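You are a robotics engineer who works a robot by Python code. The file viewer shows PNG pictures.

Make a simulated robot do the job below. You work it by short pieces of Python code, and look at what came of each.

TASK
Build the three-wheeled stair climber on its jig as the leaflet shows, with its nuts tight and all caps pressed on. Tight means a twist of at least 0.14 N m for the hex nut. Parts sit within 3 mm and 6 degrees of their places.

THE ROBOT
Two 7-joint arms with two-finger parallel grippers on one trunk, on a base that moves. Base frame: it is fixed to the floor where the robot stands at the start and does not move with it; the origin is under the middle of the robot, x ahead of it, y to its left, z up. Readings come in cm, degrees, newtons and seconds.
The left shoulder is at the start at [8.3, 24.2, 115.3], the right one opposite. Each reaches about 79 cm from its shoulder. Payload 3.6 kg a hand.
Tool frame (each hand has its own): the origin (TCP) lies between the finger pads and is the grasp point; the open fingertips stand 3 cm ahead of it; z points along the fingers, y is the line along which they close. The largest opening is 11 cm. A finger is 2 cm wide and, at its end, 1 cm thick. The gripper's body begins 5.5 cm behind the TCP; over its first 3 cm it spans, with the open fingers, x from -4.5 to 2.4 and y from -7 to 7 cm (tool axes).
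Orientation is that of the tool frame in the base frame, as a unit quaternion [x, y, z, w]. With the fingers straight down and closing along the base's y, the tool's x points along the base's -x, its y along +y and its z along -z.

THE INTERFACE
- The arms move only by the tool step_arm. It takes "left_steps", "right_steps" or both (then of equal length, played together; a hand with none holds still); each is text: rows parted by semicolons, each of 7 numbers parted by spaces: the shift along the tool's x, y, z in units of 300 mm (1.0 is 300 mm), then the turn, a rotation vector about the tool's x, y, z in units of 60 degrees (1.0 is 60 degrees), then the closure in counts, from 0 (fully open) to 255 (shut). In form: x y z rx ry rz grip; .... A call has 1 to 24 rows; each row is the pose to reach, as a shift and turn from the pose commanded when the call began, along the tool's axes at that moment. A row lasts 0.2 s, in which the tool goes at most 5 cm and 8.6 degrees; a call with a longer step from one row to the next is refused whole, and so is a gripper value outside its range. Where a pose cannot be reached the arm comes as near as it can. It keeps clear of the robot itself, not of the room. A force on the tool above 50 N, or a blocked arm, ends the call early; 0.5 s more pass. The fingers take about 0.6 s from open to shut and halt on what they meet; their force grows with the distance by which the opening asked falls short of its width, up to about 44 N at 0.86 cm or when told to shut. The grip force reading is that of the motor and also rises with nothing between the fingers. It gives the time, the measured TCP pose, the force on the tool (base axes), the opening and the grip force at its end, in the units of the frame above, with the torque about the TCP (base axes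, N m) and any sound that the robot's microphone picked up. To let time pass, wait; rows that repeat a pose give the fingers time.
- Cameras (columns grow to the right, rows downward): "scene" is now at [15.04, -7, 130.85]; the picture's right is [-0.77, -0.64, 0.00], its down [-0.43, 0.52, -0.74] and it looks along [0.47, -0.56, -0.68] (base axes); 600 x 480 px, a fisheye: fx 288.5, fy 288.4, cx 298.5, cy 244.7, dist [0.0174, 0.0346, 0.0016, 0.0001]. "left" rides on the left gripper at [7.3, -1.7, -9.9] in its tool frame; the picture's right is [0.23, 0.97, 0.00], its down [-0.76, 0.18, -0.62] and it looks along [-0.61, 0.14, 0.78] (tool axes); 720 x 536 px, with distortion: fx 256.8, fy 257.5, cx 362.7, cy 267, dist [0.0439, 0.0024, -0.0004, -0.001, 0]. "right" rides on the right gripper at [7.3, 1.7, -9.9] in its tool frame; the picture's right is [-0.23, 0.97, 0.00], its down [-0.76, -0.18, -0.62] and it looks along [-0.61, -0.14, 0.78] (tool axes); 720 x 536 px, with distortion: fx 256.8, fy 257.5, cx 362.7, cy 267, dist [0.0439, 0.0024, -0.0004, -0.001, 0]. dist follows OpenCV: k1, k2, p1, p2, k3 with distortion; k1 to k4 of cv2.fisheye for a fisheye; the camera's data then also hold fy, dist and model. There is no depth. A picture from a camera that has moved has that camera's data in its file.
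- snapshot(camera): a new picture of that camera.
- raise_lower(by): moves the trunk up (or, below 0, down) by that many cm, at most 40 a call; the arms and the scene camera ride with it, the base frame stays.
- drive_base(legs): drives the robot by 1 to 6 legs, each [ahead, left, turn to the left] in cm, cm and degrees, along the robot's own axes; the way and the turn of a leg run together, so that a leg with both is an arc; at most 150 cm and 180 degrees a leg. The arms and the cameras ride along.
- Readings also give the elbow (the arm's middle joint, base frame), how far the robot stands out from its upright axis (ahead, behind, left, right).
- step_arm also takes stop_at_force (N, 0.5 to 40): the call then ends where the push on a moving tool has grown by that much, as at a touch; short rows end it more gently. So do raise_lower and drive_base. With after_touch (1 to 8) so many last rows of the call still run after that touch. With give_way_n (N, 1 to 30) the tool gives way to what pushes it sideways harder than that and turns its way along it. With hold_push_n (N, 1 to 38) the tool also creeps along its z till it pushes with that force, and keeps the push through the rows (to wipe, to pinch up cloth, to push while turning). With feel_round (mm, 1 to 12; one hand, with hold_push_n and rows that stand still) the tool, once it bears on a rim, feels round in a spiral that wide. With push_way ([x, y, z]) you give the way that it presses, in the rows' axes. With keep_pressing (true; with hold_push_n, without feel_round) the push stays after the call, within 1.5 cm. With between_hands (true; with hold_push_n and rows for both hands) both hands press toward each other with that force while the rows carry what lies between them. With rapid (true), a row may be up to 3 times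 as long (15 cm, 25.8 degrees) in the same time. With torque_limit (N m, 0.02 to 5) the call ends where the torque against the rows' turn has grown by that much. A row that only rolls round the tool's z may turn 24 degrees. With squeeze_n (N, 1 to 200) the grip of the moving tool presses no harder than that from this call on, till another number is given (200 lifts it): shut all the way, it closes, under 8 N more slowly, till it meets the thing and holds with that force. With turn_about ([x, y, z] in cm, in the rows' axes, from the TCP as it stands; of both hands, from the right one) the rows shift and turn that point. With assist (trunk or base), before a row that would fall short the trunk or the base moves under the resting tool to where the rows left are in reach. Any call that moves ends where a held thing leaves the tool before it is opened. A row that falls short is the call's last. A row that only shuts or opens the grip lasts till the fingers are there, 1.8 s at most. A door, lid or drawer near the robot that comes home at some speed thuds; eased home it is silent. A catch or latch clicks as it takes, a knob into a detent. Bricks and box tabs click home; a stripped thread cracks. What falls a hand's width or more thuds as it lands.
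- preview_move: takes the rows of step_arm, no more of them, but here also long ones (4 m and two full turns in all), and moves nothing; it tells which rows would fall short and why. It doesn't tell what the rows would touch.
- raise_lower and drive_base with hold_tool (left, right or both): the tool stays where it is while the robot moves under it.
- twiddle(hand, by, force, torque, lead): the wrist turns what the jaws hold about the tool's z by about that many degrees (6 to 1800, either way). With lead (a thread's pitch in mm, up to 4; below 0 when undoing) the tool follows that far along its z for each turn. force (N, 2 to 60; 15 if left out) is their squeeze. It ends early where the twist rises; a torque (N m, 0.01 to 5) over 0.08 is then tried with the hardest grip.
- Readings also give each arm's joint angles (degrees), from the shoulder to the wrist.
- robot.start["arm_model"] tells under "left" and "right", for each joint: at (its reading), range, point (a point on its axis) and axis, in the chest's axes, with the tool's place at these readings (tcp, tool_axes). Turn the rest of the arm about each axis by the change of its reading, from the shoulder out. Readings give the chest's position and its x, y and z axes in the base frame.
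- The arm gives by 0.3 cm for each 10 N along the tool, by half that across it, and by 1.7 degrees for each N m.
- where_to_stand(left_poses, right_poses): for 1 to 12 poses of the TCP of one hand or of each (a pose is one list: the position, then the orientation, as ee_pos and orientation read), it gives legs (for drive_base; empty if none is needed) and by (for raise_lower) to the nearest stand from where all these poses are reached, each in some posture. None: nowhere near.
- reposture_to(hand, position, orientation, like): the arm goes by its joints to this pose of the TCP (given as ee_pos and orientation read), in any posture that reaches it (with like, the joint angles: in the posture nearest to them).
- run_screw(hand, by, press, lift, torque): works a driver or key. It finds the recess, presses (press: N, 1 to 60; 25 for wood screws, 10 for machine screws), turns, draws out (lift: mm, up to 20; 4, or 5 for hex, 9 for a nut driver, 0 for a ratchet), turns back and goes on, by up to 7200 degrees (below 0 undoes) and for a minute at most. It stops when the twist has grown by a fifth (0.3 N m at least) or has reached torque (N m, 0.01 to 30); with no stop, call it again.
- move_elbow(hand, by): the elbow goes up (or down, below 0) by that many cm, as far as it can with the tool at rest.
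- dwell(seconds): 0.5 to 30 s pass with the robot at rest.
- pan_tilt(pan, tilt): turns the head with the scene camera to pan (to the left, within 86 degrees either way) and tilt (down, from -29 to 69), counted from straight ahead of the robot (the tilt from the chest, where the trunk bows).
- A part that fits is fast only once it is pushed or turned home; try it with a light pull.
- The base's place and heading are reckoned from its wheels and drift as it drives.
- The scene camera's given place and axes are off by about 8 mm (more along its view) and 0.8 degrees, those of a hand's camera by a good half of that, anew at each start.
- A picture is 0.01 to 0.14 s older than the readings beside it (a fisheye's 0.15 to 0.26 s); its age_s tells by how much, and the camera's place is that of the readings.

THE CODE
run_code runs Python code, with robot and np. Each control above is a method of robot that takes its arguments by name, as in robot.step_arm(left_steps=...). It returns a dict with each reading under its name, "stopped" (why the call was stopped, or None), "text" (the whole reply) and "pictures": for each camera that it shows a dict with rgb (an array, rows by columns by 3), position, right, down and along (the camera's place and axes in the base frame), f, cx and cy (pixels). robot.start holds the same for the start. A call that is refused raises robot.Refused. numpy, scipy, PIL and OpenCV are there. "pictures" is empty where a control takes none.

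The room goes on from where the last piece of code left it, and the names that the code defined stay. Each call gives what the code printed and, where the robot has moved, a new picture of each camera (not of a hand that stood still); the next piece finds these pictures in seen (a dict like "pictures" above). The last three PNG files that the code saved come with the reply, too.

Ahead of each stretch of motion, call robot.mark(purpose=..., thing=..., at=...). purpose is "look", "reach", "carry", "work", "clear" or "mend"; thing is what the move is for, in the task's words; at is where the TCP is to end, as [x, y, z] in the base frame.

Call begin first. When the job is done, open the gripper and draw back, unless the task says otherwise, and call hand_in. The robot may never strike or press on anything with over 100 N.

Request:
begin()

```text
The code runs in /workdir/runs/start0.
time_s: 0.0
left_ee_pos: [34.37, -6.28, 117.46]
left_orientation: [0.0, 1.0, 0.0, 0.0]
left_force: [-0.2, -0.8, 0.1]
left_torque: [-0.02, 0.03, -0.01]
left_opening: 11.01
left_grip_force: 0.0
left_joint angles: [139.9, 2.7, -90.8, 94.3, 163.9, -107.2, 124.9]
left_elbow: [32.31, 22.75, 135.56]
right_ee_pos: [32.92, -46.62, 117.31]
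right_orientation: [-0.001, 1.0, -0.004, 0.002]
right_force: [0.4, 0.1, 0.8]
right_torque: [0.01, 0.03, 0.02]
right_opening: 11.0
right_grip_force: 0.0
right_joint angles: [32.1, 127.0, -9.5, 109.9, 163.9, -112.5, 47.1]
right_elbow: [3.94, -49.11, 133.57]
trunk travel left (down, up): [-27.0, 49.3]
robot x, y, heading: [-0.08, 0.36, -0.2]
stands out: [40.8, 27.0, 30.1, 56.5]
chest position: [6.4, 0.02, 115.67]
chest axes: [[0.9843, 0.0, -0.1763], [0.0, 1.0, 0.0002], [0.1763, -0.0002, 0.9843]]
head pan, tilt: [-50.1, 42.6]
at 0 s; pictures: scene, right, left
```

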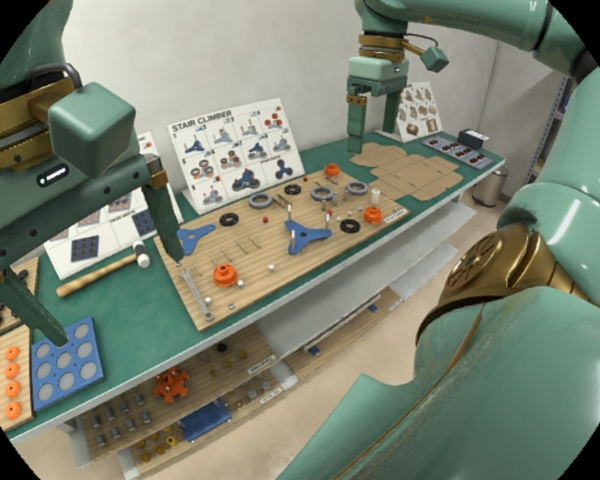

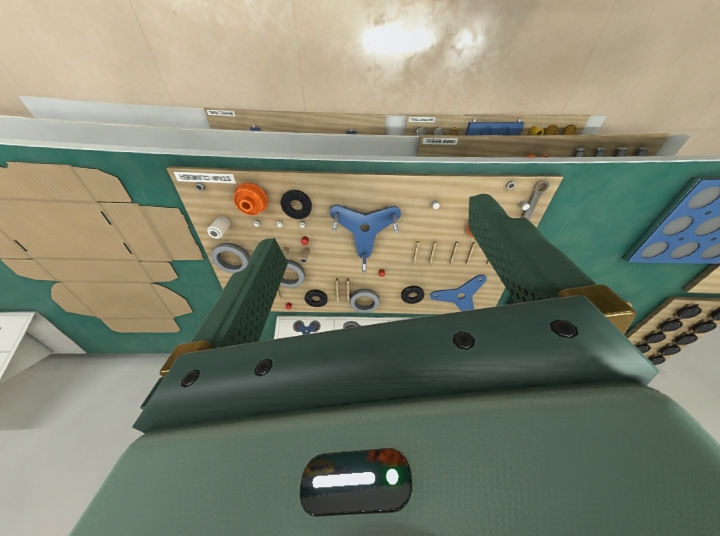

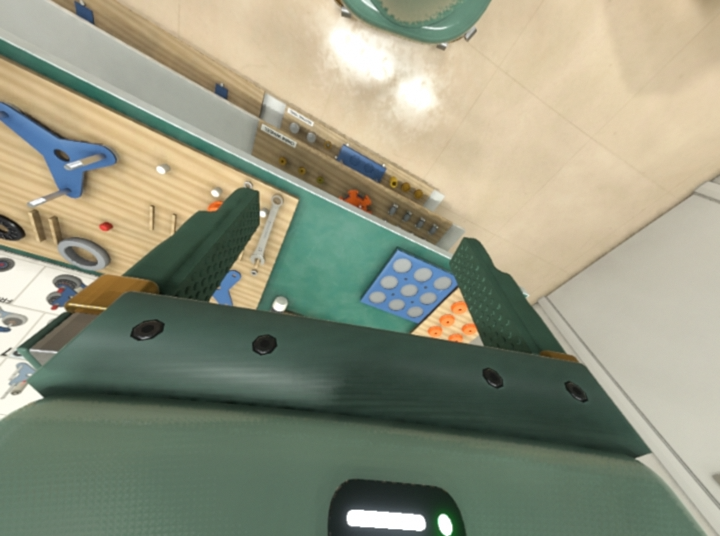

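```python
from PIL import Image
import cv2, os
print(robot.start.keys())
print({k:(v if k!='pictures' else None) for k,v in robot.start.items() if k not in('text',)})
P=robot.start['pictures']
for k,v in P.items():
    print(k,{a:b for a,b in v.items() if a!='rgb'})
def crop(p,box,s,name):
    im=p['rgb'] if isinstance(p,dict) else p
    x0,y0,x1,y1=box
    c=cv2.resize(im[y0:y1,x0:x1],None,fx=s,fy=s,interpolation=cv2.INTER_CUBIC)
    Image.fromarray(c).save(name)
crop(P['scene'],(150,80,330,230),6,'a.png')
crop(P['scene'],(150,140,430,340),4,'b.png')
crop(P['right'],(150,150,580,350),3,'c.png')
```

```text
dict_keys(['stopped', 'text', 'time_s', 'left_ee_pos', 'left_orientation', 'left_force', 'left_torque', 'left_opening', 'left_grip_force', 'left_joint angles', 'left_elbow', 'right_ee_pos', 'right_orientation', 'right_force', 'right_torque', 'right_opening', 'right_grip_force', 'right_joint angles', 'right_elbow', 'trunk travel left (down, up)', 'robot x, y, heading', 'stands out', 'chest position', 'chest axes', 'head pan, tilt', 'pictures', 'arm_model'])
{'stopped': None, 'time_s': 0.0, 'left_ee_pos': [34.37, -6.28, 117.46], 'left_orientation': [0.0, 1.0, 0.0, 0.0], 'left_force': [-0.2, -0.8, 0.1], 'left_torque': [-0.02, 0.03, -0.01], 'left_opening': 11.01, 'left_grip_force': 0.0, 'left_joint angles': [139.9, 2.7, -90.8, 94.3, 163.9, -107.2, 124.9], 'left_elbow': [32.31, 22.75, 135.56], 'right_ee_pos': [32.92, -46.62, 117.31], 'right_orientation': [-0.001, 1.0, -0.004, 0.002], 'right_force': [0.4, 0.1, 0.8], 'right_torque': [0.01, 0.03, 0.02], 'right_opening': 11.0, 'right_grip_force': 0.0, 'right_joint angles': [32.1, 127.0, -9.5, 109.9, 163.9, -112.5, 47.1], 'right_elbow': [3.94, -49.11, 133.57], 'trunk travel left (down, up)': [-27.0, 49.3], 'robot x, y, heading':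 [-0.08, 0.36, -0.2], 'stands out': [40.8, 27.0, 30.1, 56.5], 'chest position': [6.4, 0.02, 115.67], 'chest axes': [[0.9843, 0.0, -0.1763], [0.0, 1.0, 0.0002], [0.1763, -0.0002, 0.9843]], 'head pan, tilt': [-50.1, 42.6], 'pictures': None, 'arm_model': {'left': {'at': [139.92, 2.68, -90.8, 94.29, 163.86, -107.18, 124.88], 'range': [[-66.0, 170.0], [-23.0, 147.0], [-147.0, 147.0], [2.0, 144.0], [-164.0, 164.0], [-164.0, 164.0], [-172.0, 172.0]], 'point': [[1.95, 17.39, 0.02], [1.95, 24.2, 0.01], [7.97, 24.64, 7.17], [22.12, 22.75, 23.95], [23.93, 13.45, 25.9], [23.79, -6.12, 25.3], [24.76, -6.12, 19.89]], 'axis': [[0.0, -1.0, 0.0002], [-0.7654, 0.0002, 0.6436], [-0.6429, -0.0469, -0.7645], [0.7649, 0.0138, -0.644], [0.0075, 0.9995, 0.0303], [-0.7875, 0.4952, 0.3669], [-0.1764, 0.0002, 0.9843]], 'slides': [False, False, False, False, False, False, False], 'tcp': [27.14, -6.12, 6.6], 'tool_axes': [[-0.9843, -0.0001, -0.1764], [0.0, 1.0, -0.0003], [0.1764, -0.0002, -0.9843]]}, 'right': {'at': [32.12, 126.95, -9.52, 109.94, 163.86, -112.48, 47.06], 'range': [[-66.0, 170.0], [-23.0, 147.0], [-147.0, 147.0], [2.0, 144.0], [-164.0, 164.0], [-164.0, 164.0], [-172.0, 172.0]], 'point': [[1.95, -17.34, 0.02], [1.95, -24.14, 0.03], [-1.05, -31.62, 4.79], [-5.39, -49.36, 17.12], [3.48, -50.0, 20.9], [22.28, -46.5, 25.09], [23.29, -46.53, 19.69]], 'axis': [[0.0, -1.0, 0.0002], [-0.8467, -0.0001, -0.532], [-0.3198, -0.799, 0.5092], [-0.2792, 0.593, 0.7552], [0.9602, 0.1791, 0.2143], [0.7145, -0.5926, -0.3719], [0.1827, -0.0068, -0.9832]], 'slides': [False, False, False, False, False, False, False], 'tcp': [25.76, -46.62, 6.41], 'tool_axes': [[-0.9832, -0.001, -0.1827], [0.0003, 1.0, -0.0068], [0.1827, -0.0068, -0.9832]]}}}
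scene {'position': array([ 15.04,  -7.  , 130.85]), 'right': array([-7.675e-01, -6.411e-01,  2.000e-04]), 'down': array([-0.4345,  0.52  , -0.7353]), 'along': array([ 0.4713, -0.5644, -0.6777]), 'f': 288.5, 'cx': 298.5, 'cy': 244.7, 'fy': 288.4, 'dist': array([0.0174, 0.0346, 0.0016, 0.0001]), 'model': 'fisheye', 'age_s': 0.226}
right {'position': array([ 25.44, -44.82, 127.19]), 'right': array([ 0.2243,  0.9745, -0.005 ]), 'down': array([ 0.7583, -0.1713,  0.629 ]), 'along': array([ 0.612 , -0.1448, -0.7774]), 'f': 256.8, 'cx': 362.7, 'cy': 267.0, 'fy': 257.5, 'dist': array([ 0.0439,  0.0024, -0.0004, -0.001 ,  0.    ]), 'model': 'radial', 'age_s': 0.048}
left {'position': array([ 26.97,  -8.  , 127.2 ]), 'right': array([-2.279e-01,  9.736e-01,  2.000e-04]), 'down': array([0.7611, 0.178 , 0.6238]), 'along': array([ 0.6073,  0.1423, -0.7816]), 'f': 256.8, 'cx': 362.7, 'cy': 267.0, 'fy': 257.5, 'dist': array([ 0.0439,  0.0024, -0.0004, -0.001 ,  0.    ]), 'model': 'radial', 'age_s': 0.026}
at 0 s; pictures: a.png, b.png, c.png
```

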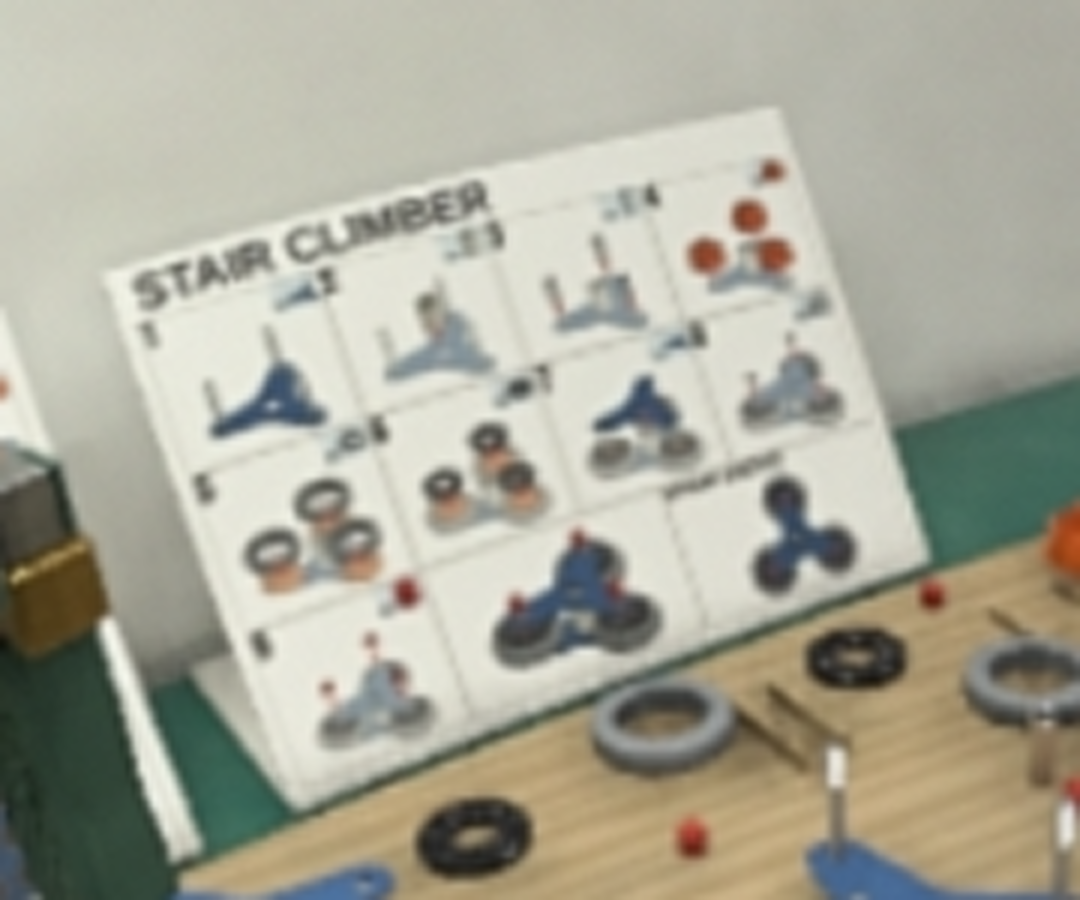

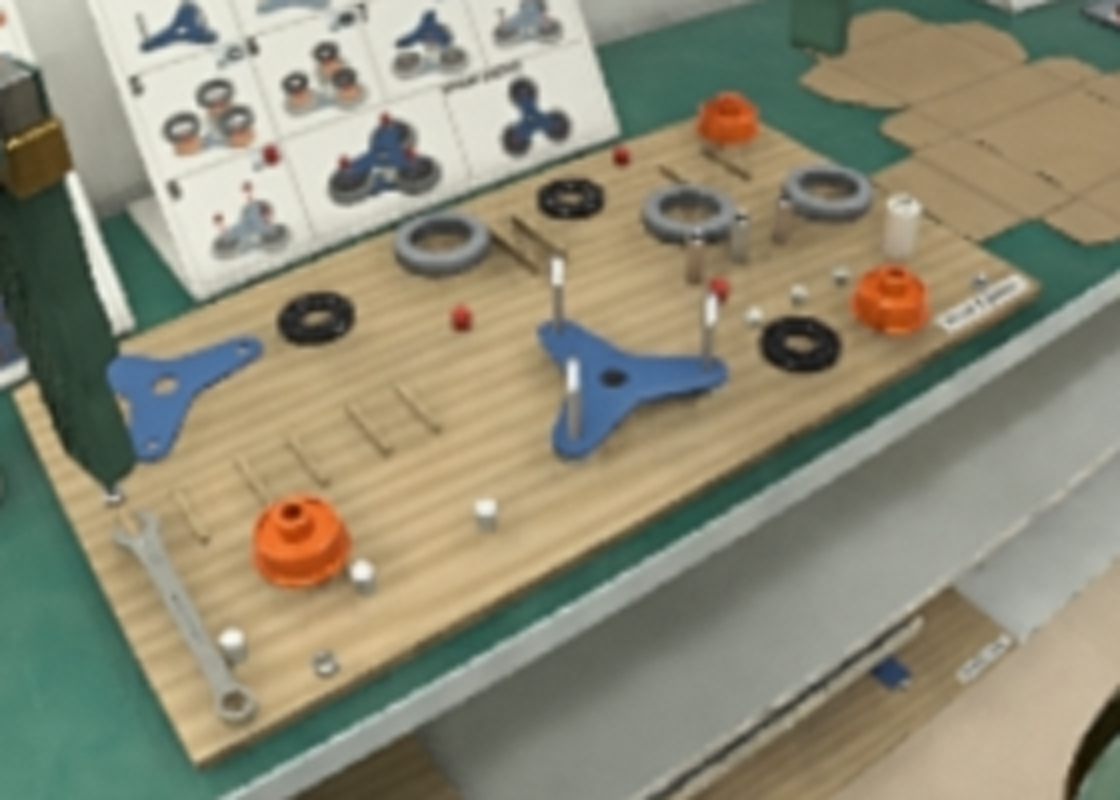

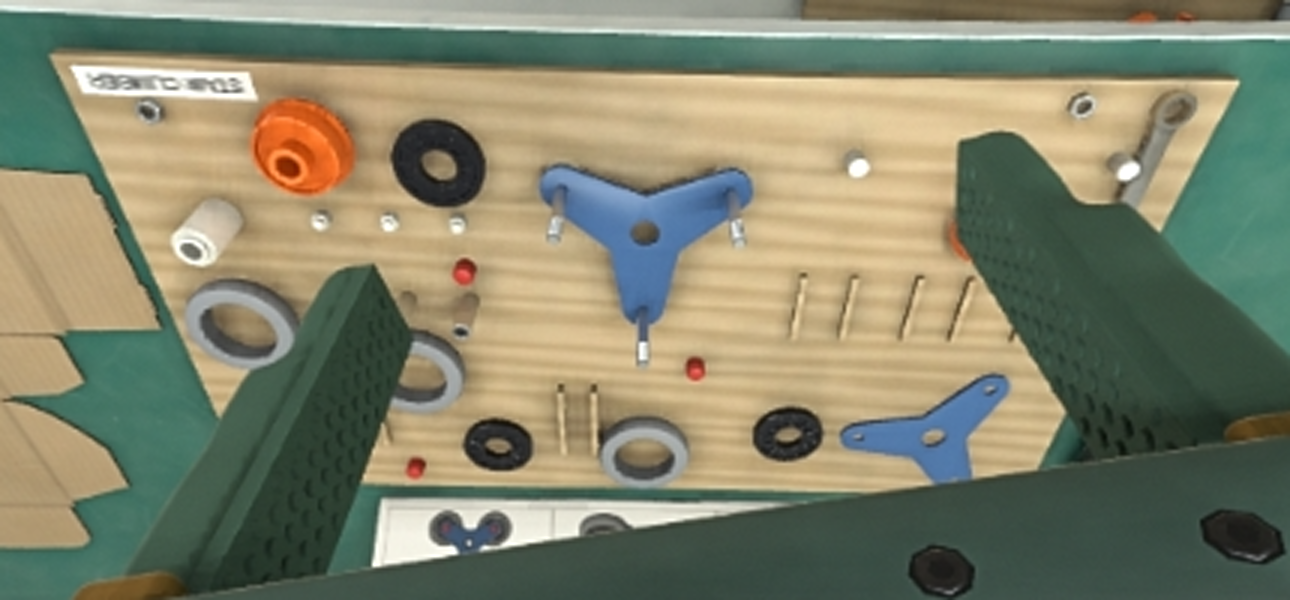

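```python
from scipy.spatial.transform import Rotation as Rot
def Kd(p): return np.array([[p['f'],0,p['cx']],[0,p['fy'],p['cy']],[0,0,1.]]), np.array(p['dist'],float)
def Rc(p):
    R=np.array([p['right'],p['down'],p['along']],float).T
    u,s,vt=np.linalg.svd(R); return u@vt
def ray(p,u,v):
    K,d=Kd(p); a=np.array([[[u,v]]],float)
    n=(cv2.fisheye.undistortPoints(a,K,d[:4]) if p['model']=='fisheye' else cv2.undistortPoints(a,K,d)).ravel()
    r=Rc(p)@np.array([n[0],n[1],1.]); return np.array(p['position'],float), r/np.linalg.norm(r)
def proj(p,X):
    X=np.atleast_2d(np.array(X,float)); K,d=Kd(p)
    Xc=(X-np.array(p['position']))@Rc(p)
    if p['model']=='fisheye':
        r=np.hypot(Xc[:,0],Xc[:,1]); th=np.arctan2(r,Xc[:,2])
        thd=th*(1+d[0]*th**2+d[1]*th**4+d[2]*th**6+d[3]*th**8)
        s=thd/np.maximum(r,1e-9)
        return np.c_[K[0,0]*Xc[:,0]*s+K[0,2],K[1,1]*Xc[:,1]*s+K[1,2]]
    x=Xc[:,0]/Xc[:,2]; y=Xc[:,1]/Xc[:,2]; r2=x*x+y*y
    k=1+d[0]*r2+d[1]*r2*r2+d[4]*r2**3
    xd=x*k+2*d[2]*x*y+d[3]*(r2+2*x*x); yd=y*k+d[2]*(r2+2*y*y)+2*d[3]*x*y
    return np.c_[K[0,0]*xd+K[0,2],K[1,1]*yd+K[1,2]]
def onz(p,u,v,z):
    o,r=ray(p,u,v); return o+r*(z-o[2])/r[2]
def tri(obs):
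    A=np.zeros((3,3)); b=np.zeros(3); rs=[]
    for p,u,v in obs:
        o,r=ray(p,u,v); M=np.eye(3)-np.outer(r,r); A+=M; b+=M@o; rs.append((o,M))
    X=np.linalg.solve(A,b)
    return X,[round(float(np.linalg.norm(M@(X-o))),2) for o,M in rs]
np.set_printoptions(precision=2,suppress=True,linewidth=160)
S,Rr,L=P['scene'],P['right'],P['left']
s=lambda x,y:(S,150+(x+.5)/4-.5,140+(y+.5)/4-.5)
r_=lambda x,y:(Rr,150+(x+.5)/3-.5,150+(y+.5)/3-.5)
print('corner FL',tri([s(200,768),r_(1238,78),(L,298,198)]))
print('corner FR',tri([s(1040,290),r_(53,50)]))
print('plate hole',tri([s(612,378),r_(646,232),(L,61,155)]))
print('red',tri([s(461,318),r_(695,368),(L,105,226)]))
print('white',tri([s(486,508),r_(857,166),(L,162,170)]))
print('nut',tri([s(325,660),r_(1082,104),(L,249,184)]))
print('nut2',tri([s(982,280),r_(150,110)]))
print('black',tri([s(800,342),r_(438,163)]))
print('black',tri([s(316,315),r_(788,433)]))
print('black',tri([s(570,197),r_(498,443)]))
print('top plate',tri([s(166,384),r_(934,436)]))
def topview(p,z,x0,x1,y0,y1,ppc=10):
    xs=np.arange(x1,x0,-1/ppc); ys=np.arange(y1,y0,-1/ppc)
    XX,YY=np.meshgrid(xs,ys,indexing='ij')
    uv=proj(p,np.c_[XX.ravel(),YY.ravel(),np.full(XX.size,z)]).astype(np.float32)
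    return cv2.remap(p['rgb'],uv[:,0].reshape(XX.shape),uv[:,1].reshape(XX.shape),cv2.INTER_CUBIC)
```

```text
corner FL (array([ 48.81, -15.39,  81.64]), [0.78, 0.38, 0.42])
corner FR (array([ 32.61, -80.51,  81.9 ]), [0.01, 0.01])
plate hole (array([ 50.12, -50.35,  83.33]), [0.24, 0.18, 0.06])
red (array([ 62.78, -49.38,  82.66]), [0.35, 0.13, 0.23])
white (array([ 48.63, -36.86,  83.23]), [0.46, 0.17, 0.3])
nut (array([ 48.1 , -23.88,  82.39]), [0.53, 0.21, 0.39])
nut2 (array([ 36.25, -76.51,  83.25]), [0.14, 0.14])
black (array([ 43.03, -61.86,  82.74]), [0.09, 0.09])
black (array([ 71.28, -43.26,  82.38]), [0.26, 0.26])
black (array([ 67.87, -66.93,  81.86]), [0.12, 0.12])
top plate (array([ 74.07, -31.83,  82.22]), [0.44, 0.44])
at 0 s; pictures: none, as the robot has not moved
```

```python
Image.fromarray(topview(Rr,82,25,90,-90,-5,12)).save('a.png')
Image.fromarray(topview(S,82,25,90,-90,-5,12)).save('b.png')
# leaflet
src=np.float32([[150+105/6,80+268/6],[150+778/6,80+108/6],[150+930/6,80+560/6],[150+300/6,80+810/6]])
rs=np.array([ray(S,*q)[1] for q in src])
print(rs)
def quadview(p,pts,W,H):
    rs=np.array([ray(p,*q)[1] for q in pts]); c=rs.mean(0); c/=np.linalg.norm(c)
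    a=np.cross(c,[0,0,1]); a/=np.linalg.norm(a); b=np.cross(c,a)
    n=np.float32([[r@a/(r@c),r@b/(r@c)] for r in rs])
    Hm=cv2.getPerspectiveTransform(np.float32([[0,0],[W,0],[W,H],[0,H]]),n)
    U,V=np.meshgrid(np.arange(W),np.arange(H)); q=np.c_[U.ravel(),V.ravel(),np.ones(U.size)]@Hm.T; q=q[:,:2]/q[:,2:]
    X=np.array(p['position'])+10*(c+q[:,:1]*a+q[:,1:]*b)
    uv=proj(p,X).astype(np.float32)
    return cv2.remap(p['rgb'],uv[:,0].reshape(U.shape),uv[:,1].reshape(U.shape),cv2.INTER_CUBIC)
Image.fromarray(quadview(S,src,1100,900)).save('c.png')
```

```text
[[ 0.88 -0.39 -0.27]
 [ 0.67 -0.7  -0.24]
 [ 0.55 -0.69 -0.48]
 [ 0.74 -0.37 -0.56]]
at 0 s; pictures: a.png, b.png, c.png
```

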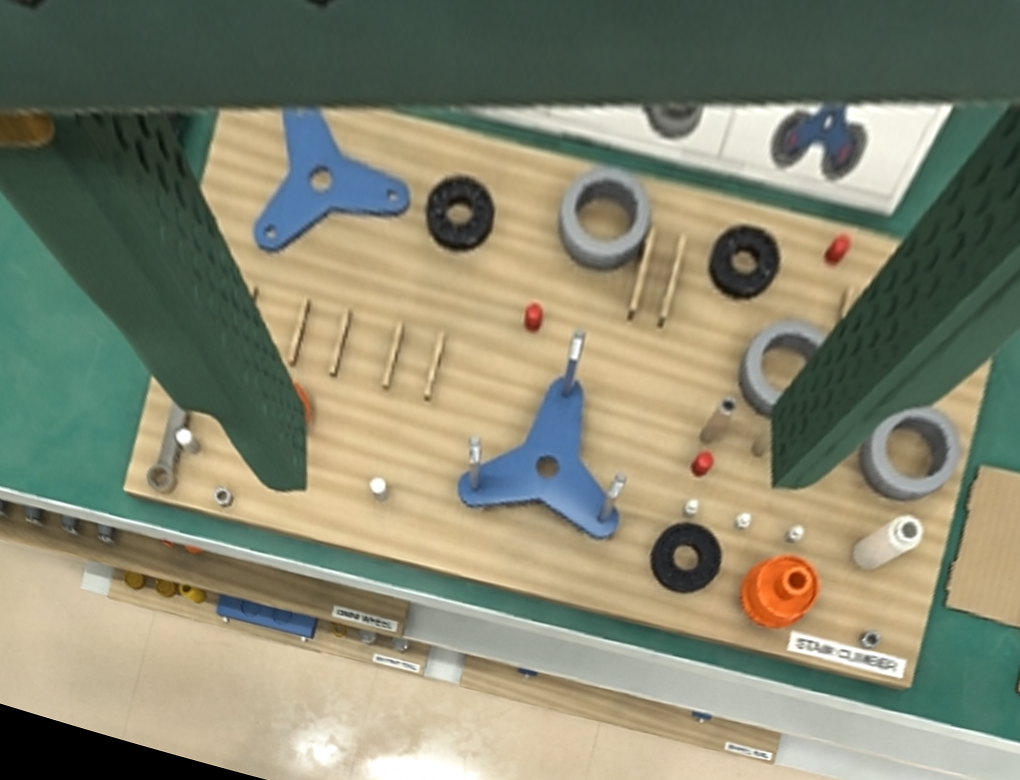

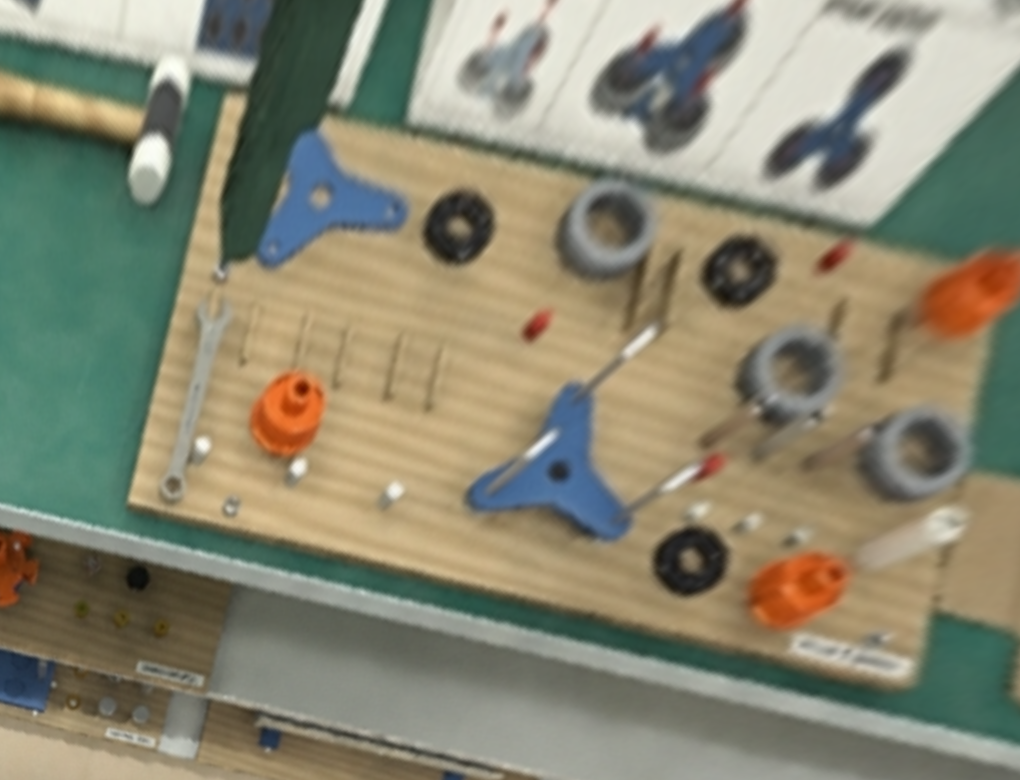

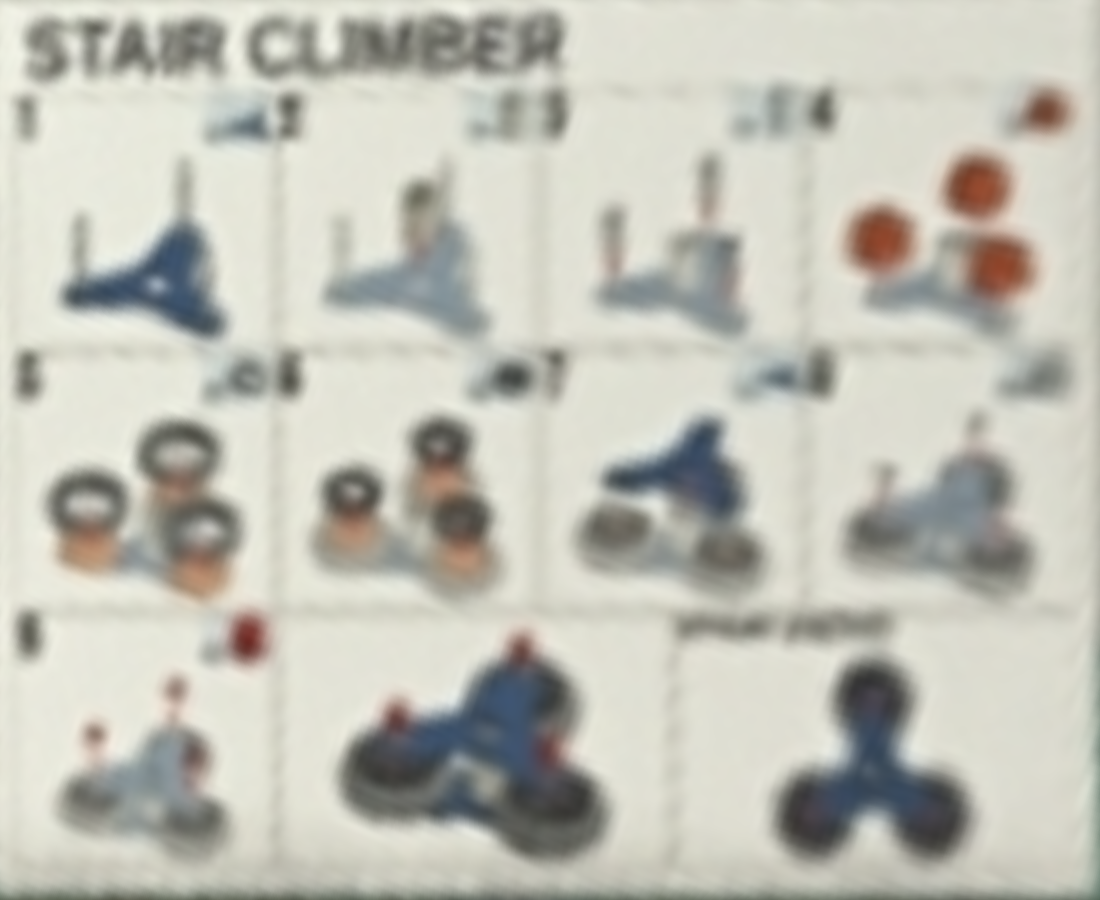

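```python
H0=-14.0
def Rdown(yaw,pitch=0):
    # yaw: heading of the hand (deg, base frame); pitch: fingers leaning ahead
    return Rot.from_euler('z',yaw,degrees=True)*Rot.from_euler('y',-pitch,degrees=True)*Rot.from_quat([0,1,0,0])
def pose(x,y,z,yaw=H0,pitch=0): return [x,y,z]+list(map(float,Rdown(yaw,pitch).as_quat()))
Lp=[pose(75,-31.7,85,H0-20),pose(72.3,-43.3,85,H0-20),pose(48.7,-23.6,85),pose(67.3,-23.3,85),pose(50,-50,95,H0-30),pose(47,-56,90,H0-30),pose(57,-52,95,H0-30)]
Rp=[pose(71.7,-55.3,85,H0+20),pose(68.2,-67,85,H0+20),pose(64,-84,85),pose(36.9,-77.5,85),pose(50,-50,95,H0+30),pose(48,-44,90,H0+30),pose(57,-52,95,H0+30)]
r=robot.where_to_stand(left_poses=Lp,right_poses=Rp); print(r)
```

```text
{'stopped': None, 'text': 'legs: None\nby: None', 'legs': None, 'by': None, 'pictures': {}}
at 0 s; pictures: scene
```

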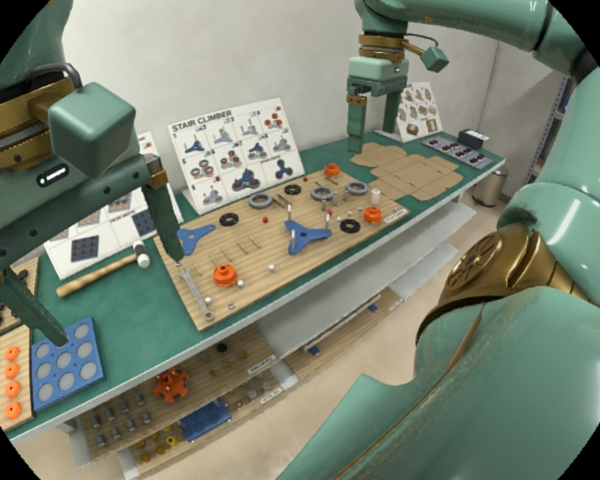

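```python
for kw in [dict(left_poses=Lp),dict(right_poses=Rp),dict(left_poses=Lp[4:],right_poses=Rp[4:]),dict(right_poses=Rp[:1]),dict(left_poses=Lp[:1]),dict(left_poses=Lp[:2],right_poses=Rp[:3])]:
    r=robot.where_to_stand(**kw); print(r['text'].replace('\n',' '))
print(robot.start['text'])
```

```text
legs: [[7.5, -52.5, 0.0], [0.0, 0.0, -15.0]] by: -10.0
legs: [[15.0, -30.0, 0.0]] by: 0.0
legs: [[7.5, -52.5, 0.0]] by: 0.0
legs: [[15.0, -15.0, 0.0]] by: -10.0
legs: [[15.0, -22.5, 0.0], [0.0, 0.0, -15.0]] by: -20.0
legs: [[15.0, -45.0, 0.0]] by: -10.0
time_s: 0.0
left_ee_pos: [34.37, -6.28, 117.46]
left_orientation: [0.0, 1.0, 0.0, 0.0]
left_force: [-0.2, -0.8, 0.1]
left_torque: [-0.02, 0.03, -0.01]
left_opening: 11.01
left_grip_force: 0.0
left_joint angles: [139.9, 2.7, -90.8, 94.3, 163.9, -107.2, 124.9]
left_elbow: [32.31, 22.75, 135.56]
right_ee_pos: [32.92, -46.62, 117.31]
right_orientation: [-0.001, 1.0, -0.004, 0.002]
right_force: [0.4, 0.1, 0.8]
right_torque: [0.01, 0.03, 0.02]
right_opening: 11.0
right_grip_force: 0.0
right_joint angles: [32.1, 127.0, -9.5, 109.9, 163.9, -112.5, 47.1]
right_elbow: [3.94, -49.11, 133.57]
trunk travel left (down, up): [-27.0, 49.3]
robot x, y, heading: [-0.08, 0.36, -0.2]
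stands out: [40.8, 27.0, 30.1, 56.5]
chest position: [6.4, 0.02, 115.67]
chest axes: [[0.9843, 0.0, -0.1763], [0.0, 1.0, 0.0002], [0.1763, -0.0002, 0.9843]]
head pan, tilt: [-50.1, 42.6]
at 0 s; pictures: scene
```

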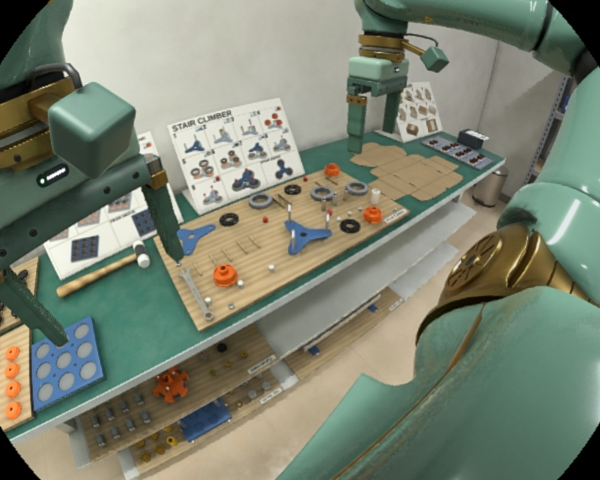

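```python
AM=robot.start['arm_model']
def fk(side,q):
    m=AM[side]; T=np.eye(4); pts=[]
    for i in range(7):
        a=np.array(m['axis'][i]); a=a/np.linalg.norm(a); p=np.array(m['point'][i])
        pts.append(T[:3,:3]@p+T[:3,3])
        R=Rot.from_rotvec(a*np.radians(q[i]-m['at'][i])).as_matrix()
        Ti=np.eye(4); Ti[:3,:3]=R; Ti[:3,3]=p-R@p; T=T@Ti
    return T[:3,:3]@np.array(m['tcp'])+T[:3,3], T[:3,:3]@np.array(m['tool_axes']).T, np.array(pts)
from scipy.optimize import least_squares
def ik(side,pos,R,chest,Rch,q0=None,w=0.002):
    m=AM[side]; lo,hi=np.array(m['range']).T
    q0=np.clip(np.array(m['at'] if q0 is None else q0,float),lo+.01,hi-.01)
    pc=Rch.T@(np.array(pos)-chest); Rl=Rch.T@R
    def f(q):
        p,Rq,_=fk(side,q)
        return np.r_[p-pc,20*Rot.from_matrix(Rl.T@Rq).as_rotvec(),w*(q-q0)]
    s=least_squares(f,q0,bounds=(lo,hi)); return s.x,np.linalg.norm(s.fun[:6])
n=np.array([np.cos(np.radians(H0)),np.sin(np.radians(H0)),0]); l=np.array([-n[1],n[0],0])
for (u,v) in [(100,148),(300,156),(500,161),(650,162)]:
    X=onz(Rr,u,v,80.8); print('edge',X,X@n)
for (u,v) in [(440,42),(400,35),(360,20),(470,25)]:
    for z in (5,25): X=onz(L,u,v,z); print('base',z,X,np.hypot(*X[:2]))
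print('jig',np.array([50.1,-50.35,0])@n,np.array([50.1,-50.35,0])@l)
# shelves
print(tri([(S,171,386),(L,357,202)]), tri([(S,207,419),(L,362,162)]))
crop(L,(200,0,520,260),3,'a.png')
```

```text
edge [ 28.23 -89.7   80.8 ] 49.08981446747151
edge [ 35.87 -58.45  80.8 ] 48.95011446769973
edge [ 44.45 -25.26  80.8 ] 49.23572520815546
edge [50.68 -1.68 80.8 ] 49.581250836383134
base 5 [17.58 17.78  5.  ] 25.00968155271333
base 25 [19.12 13.56 25.  ] 23.443066546602108
base 5 [18.98  3.52  5.  ] 19.30833299705353
base 25 [20.29  1.63 25.  ] 20.357471188449523
base 5 [ 18.65 -10.78   5.  ] 21.54139624861119
base 25 [ 20.01 -10.33  25.  ] 22.51823628969092
base 5 [11.64 25.92  5.  ] 28.40948695254705
base 25 [14.15 20.36 25.  ] 24.797519679821665
jig 60.792583329870695 -36.73410284845307
(array([63.38, -1.98, 45.55]), [0.62, 0.62]) (array([58.63, -1.98, 16.17]), [1.35, 1.35])
at 0 s; pictures: a.png
```

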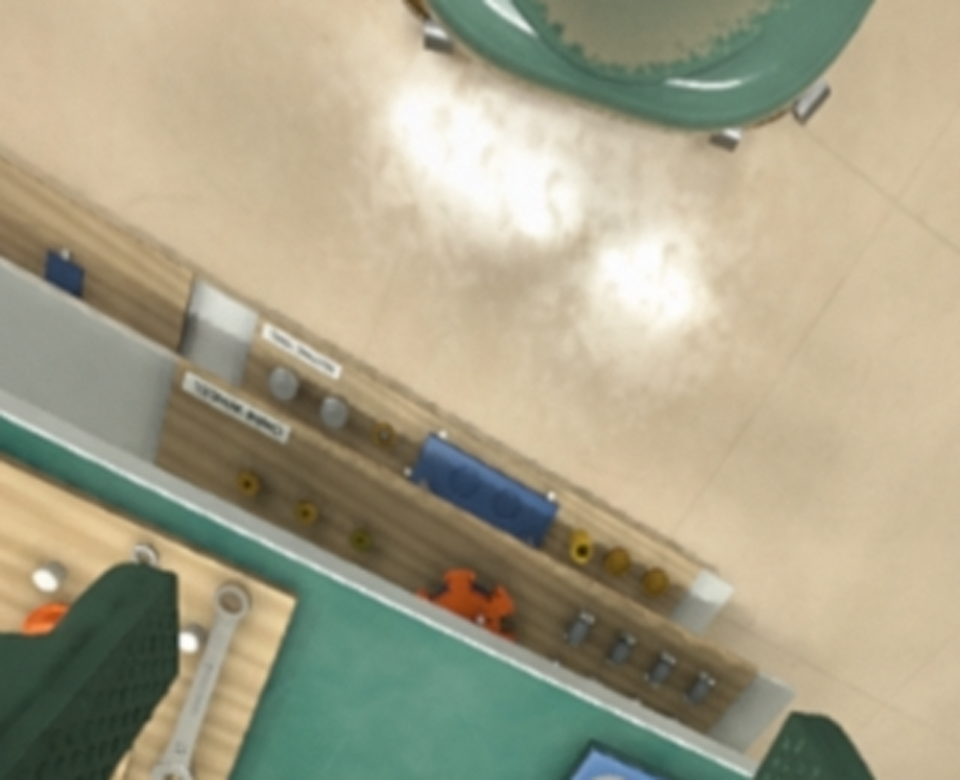

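```python
def ikbest(side,pos,R,chest,Rch,N=6,seed=0):
    rng=np.random.default_rng(seed); lo,hi=np.array(AM[side]['range']).T
    best=None
    for i in range(N):
        q0=None if i==0 else lo+(hi-lo)*rng.uniform(.1,.9,7)
        q,e=ik(side,pos,R,chest,Rch,q0,w=0.0005)
        if best is None or e<best[1]: best=(q,e)
        if e<.05: break
    return best
def chestpose(nn,ll,dz=0,dx=0,tilt=10.15):
    Rb=Rot.from_euler('z',H0,degrees=True).as_matrix()
    return n*nn+l*ll+Rb@np.array([6.4+dx,0,115.67+dz]), Rb@Rot.from_euler('y',tilt,degrees=True).as_matrix()
for nn in (15,18,21):
  for dz in (0,-10):
    c,Rch=chestpose(nn,-36.7,dz)
    out=[]
    for side,Ps in (('left',Lp),('right',Rp)):
        for p in Ps:
            q,e=ikbest(side,p[:3],Rot.from_quat(p[3:]).as_matrix(),c,Rch,N=3); out.append(round(e,1))
    print(nn,dz,np.array(out))
for p in Lp+Rp: print(np.array([np.array(p[:3])@n,np.array(p[:3])@l]))
```

```text
15 0 [0.  0.  0.  0.  0.  0.  0.  3.8 0.8 0.1 0.  3.4 0.  1.5]
15 -10 [0.  0.  0.  0.  0.  0.  0.  3.1 0.1 0.  0.  0.5 1.4 0. ]
18 0 [0.  0.  0.  0.  0.  0.  0.  1.8 0.  0.  0.  3.7 0.  2.4]
18 -10 [0.  0.  0.  0.  0.  0.  0.  1.  0.  0.  0.  0.3 1.8 0. ]
21 0 [0.  0.  0.  0.  0.  0.  0.  0.  0.  0.  0.  2.8 0.  3.1]
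21 -10 [0.  0.  0.3 0.  0.  0.  0.  0.  0.  0.  0.  0.  2.1 0.4]
[ 80.44 -12.61]
[ 80.63 -24.52]
[ 52.96 -11.12]
[70.94 -6.33]
[ 60.61 -36.42]
[ 59.15 -42.97]
[ 67.89 -36.67]
[ 82.95 -36.31]
[ 82.38 -48.51]
[ 82.42 -66.02]
[ 54.55 -66.27]
[ 60.61 -36.42]
[ 57.22 -31.08]
[ 67.89 -36.67]
at 0 s; pictures: none, as the robot has not moved
```

```python
def show(r,keys=None):
    print({k:v for k,v in r.items() if k not in ('text','pictures') and (keys is None or any(a in k for a in keys))})
tgt=n*18+l*-39; d=tgt[:2]-np.array([-0.08,0.36]); th=np.radians(H0+0.2)
a=-(np.radians(-0.2)+th/2); v=np.array([[np.cos(a),-np.sin(a)],[np.sin(a),np.cos(a)]])@d/np.sinc(th/2/np.pi)
print(v)
robot.mark(purpose="reach",thing="stair climber jig and parts",at=[float(x) for x in (tgt+n*33+l*-46.6+np.array([0,0,117.3]))])
r=robot.drive_base(legs=[[float(v[0]),float(v[1]),H0+0.2]]); print(r['text'])
r=robot.pan_tilt(pan=0,tilt=36); print(r['text'])
```

```text
[ 13.34 -41.33]
time_s: 3.1
left_ee_pos: [40.63, -56.24, 117.35]
left_orientation: [0.112, 0.994, 0.0, 0.0]
left_force: [-0.6, -0.4, 0.8]
left_torque: [-0.01, 0.02, 0.01]
left_opening: 11.01
left_grip_force: 0.1
left_joint angles: [139.9, 2.7, -90.8, 94.3, 163.9, -107.2, 124.8]
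left_elbow: [45.02, -27.83, 135.34]
right_ee_pos: [30.28, -95.53, 117.46]
right_orientation: [0.111, 0.994, -0.003, 0.003]
right_force: [0.0, 0.1, 0.1]
right_torque: [0.04, -0.02, 0.02]
right_opening: 11.0
right_grip_force: 0.0
right_joint angles: [32.0, 127.0, -9.4, 109.9, 163.9, -112.5, 47.1]
right_elbow: [1.58, -91.55, 133.48]
trunk travel left (down, up): [-27.0, 49.3]
robot x, y, heading: [8.61, -42.76, -12.7]
stands out: [40.8, 30.9, 30.0, 56.6]
chest position: [14.64, -43.97, 115.72]
chest axes: [[0.9596, -0.219, -0.1764], [0.2226, 0.9749, 0.0007], [0.1718, -0.0399, 0.9843]]
head pan, tilt: [-50.1, 42.6]
time_s: 4.7
left_ee_pos: [40.49, -56.09, 117.24]
left_orientation: [0.112, 0.994, 0.0, 0.0]
left_force: [-0.8, -0.4, -0.1]
left_torque: [0.02, 0.05, 0.02]
left_opening: 11.01
left_grip_force: 0.0
left_joint angles: [139.9, 2.7, -90.8, 94.3, 163.9, -107.2, 124.8]
left_elbow: [45.02, -27.83, 135.34]
right_ee_pos: [30.18, -95.43, 117.38]
right_orientation: [0.111, 0.994, -0.003, 0.003]
right_force: [-0.5, 0.4, 0.6]
right_torque: [0.0, 0.0, 0.04]
right_opening: 11.0
right_grip_force: 0.0
right_joint angles: [32.0, 127.0, -9.4, 109.9, 163.9, -112.5, 47.1]
right_elbow: [1.58, -91.55, 133.48]
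trunk travel left (down, up): [-27.0, 49.3]
robot x, y, heading: [8.6, -42.73, -12.7]
stands out: [40.8, 30.9, 30.1, 56.5]
chest position: [14.72, -43.95, 115.71]
chest axes: [[0.9597, -0.219, -0.1763], [0.2225, 0.9749, 0.0002], [0.1719, -0.0394, 0.9843]]
head pan, tilt: [-0.1, 36.0]
at 5 s; pictures: scene, right, left
```

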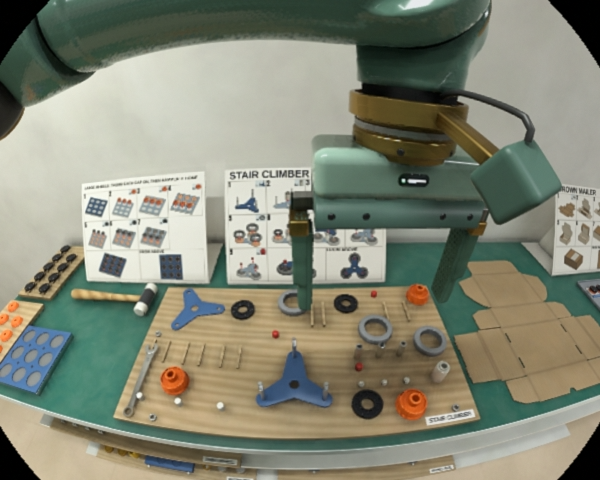

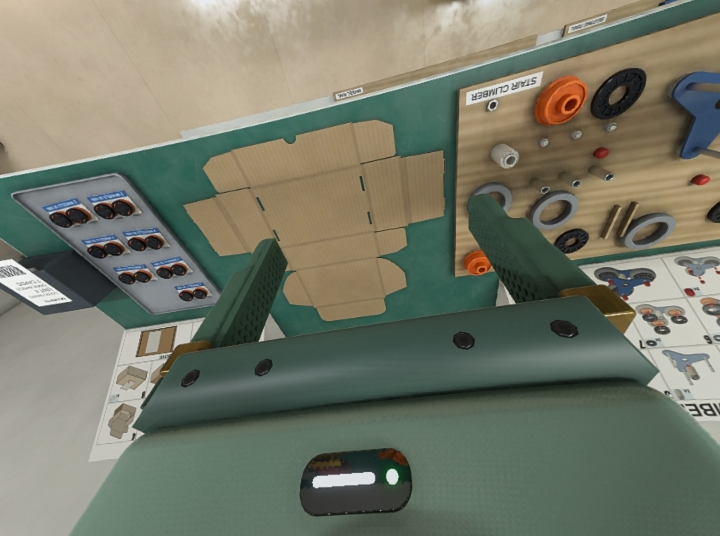

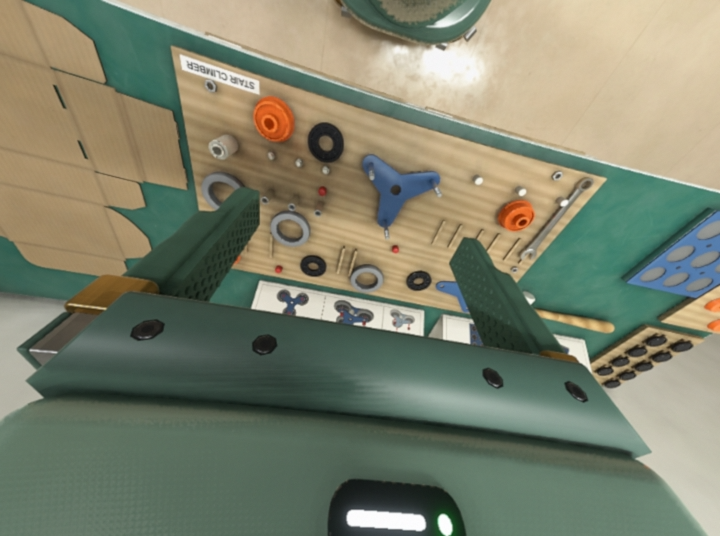

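```python
W0=np.array([8.6,-42.73,0]); RW=Rot.from_euler('z',-12.7,degrees=True); RWm=RW.as_matrix()
def toW(p): return RWm.T@(np.array(p,float)-W0)
def toB(p): return RWm@np.array(p,float)+W0
def picW(p):
    q=dict(p); q['position']=toW(p['position'])
    for k in ('right','down','along'): q[k]=RWm.T@np.array(p[k])
    return q
last=r
def meas(side,r=None):
    r=r or last
    return toW(r[side+'_ee_pos']), RW.inv()*Rot.from_quat(r[side+'_orientation'])
PICS={}
def keep(name,pics=None,r=None):
    pics=pics or seen
    for k,p in pics.items():
        q=picW(p); q['cam']=k
        if k!='scene': q['tool']=meas(k,r)
        PICS[name+k[0]]=q
keep('p1')
S1,R1,L1=PICS['p1s'],PICS['p1r'],PICS['p1l']
print(S1['position'],R1['position'],L1['position'])
print('leaflet bl',tri([(S1,227,284),(L1,424,311)]),'br',tri([(S1,385,282),(L1,259,281),(R1,501,279)]))
bl=tri([(S1,227,284),(L1,424,311)])[0]
o,d=ray(S1,226,169); print(o+d*(bl[1]-o[1])/d[1])
print('jig',tri([(S1,294,384),(L1,396,190)]))
print('white hub top',tri([(S1,443,366),(L1,217,150),(R1,511,159)]))
crop(R1,(560,230,720,430),6,'a.png')
crop(S1,(100,270,500,450),3,'b.png')
crop(R1,(440,50,720,290),4,'c.png')
```

```text
[ 18.63   0.06 131.93] [ 25.18 -44.69 127.12] [ 26.82  -7.76 127.18]
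leaflet bl (array([69.23, 17.4 , 84.27]), [0.78, 0.78]) br (array([ 71.87, -22.62,  81.36]), [0.26, 0.21, 0.07])
[ 83.88  17.4  107.3 ]
jig (array([41.02,  0.85, 87.52]), [0.28, 0.28])
white hub top (array([ 42.05, -26.19,  86.95]), [0.5, 0.34, 0.24])
at 5 s; pictures: a.png, b.png, c.png
```

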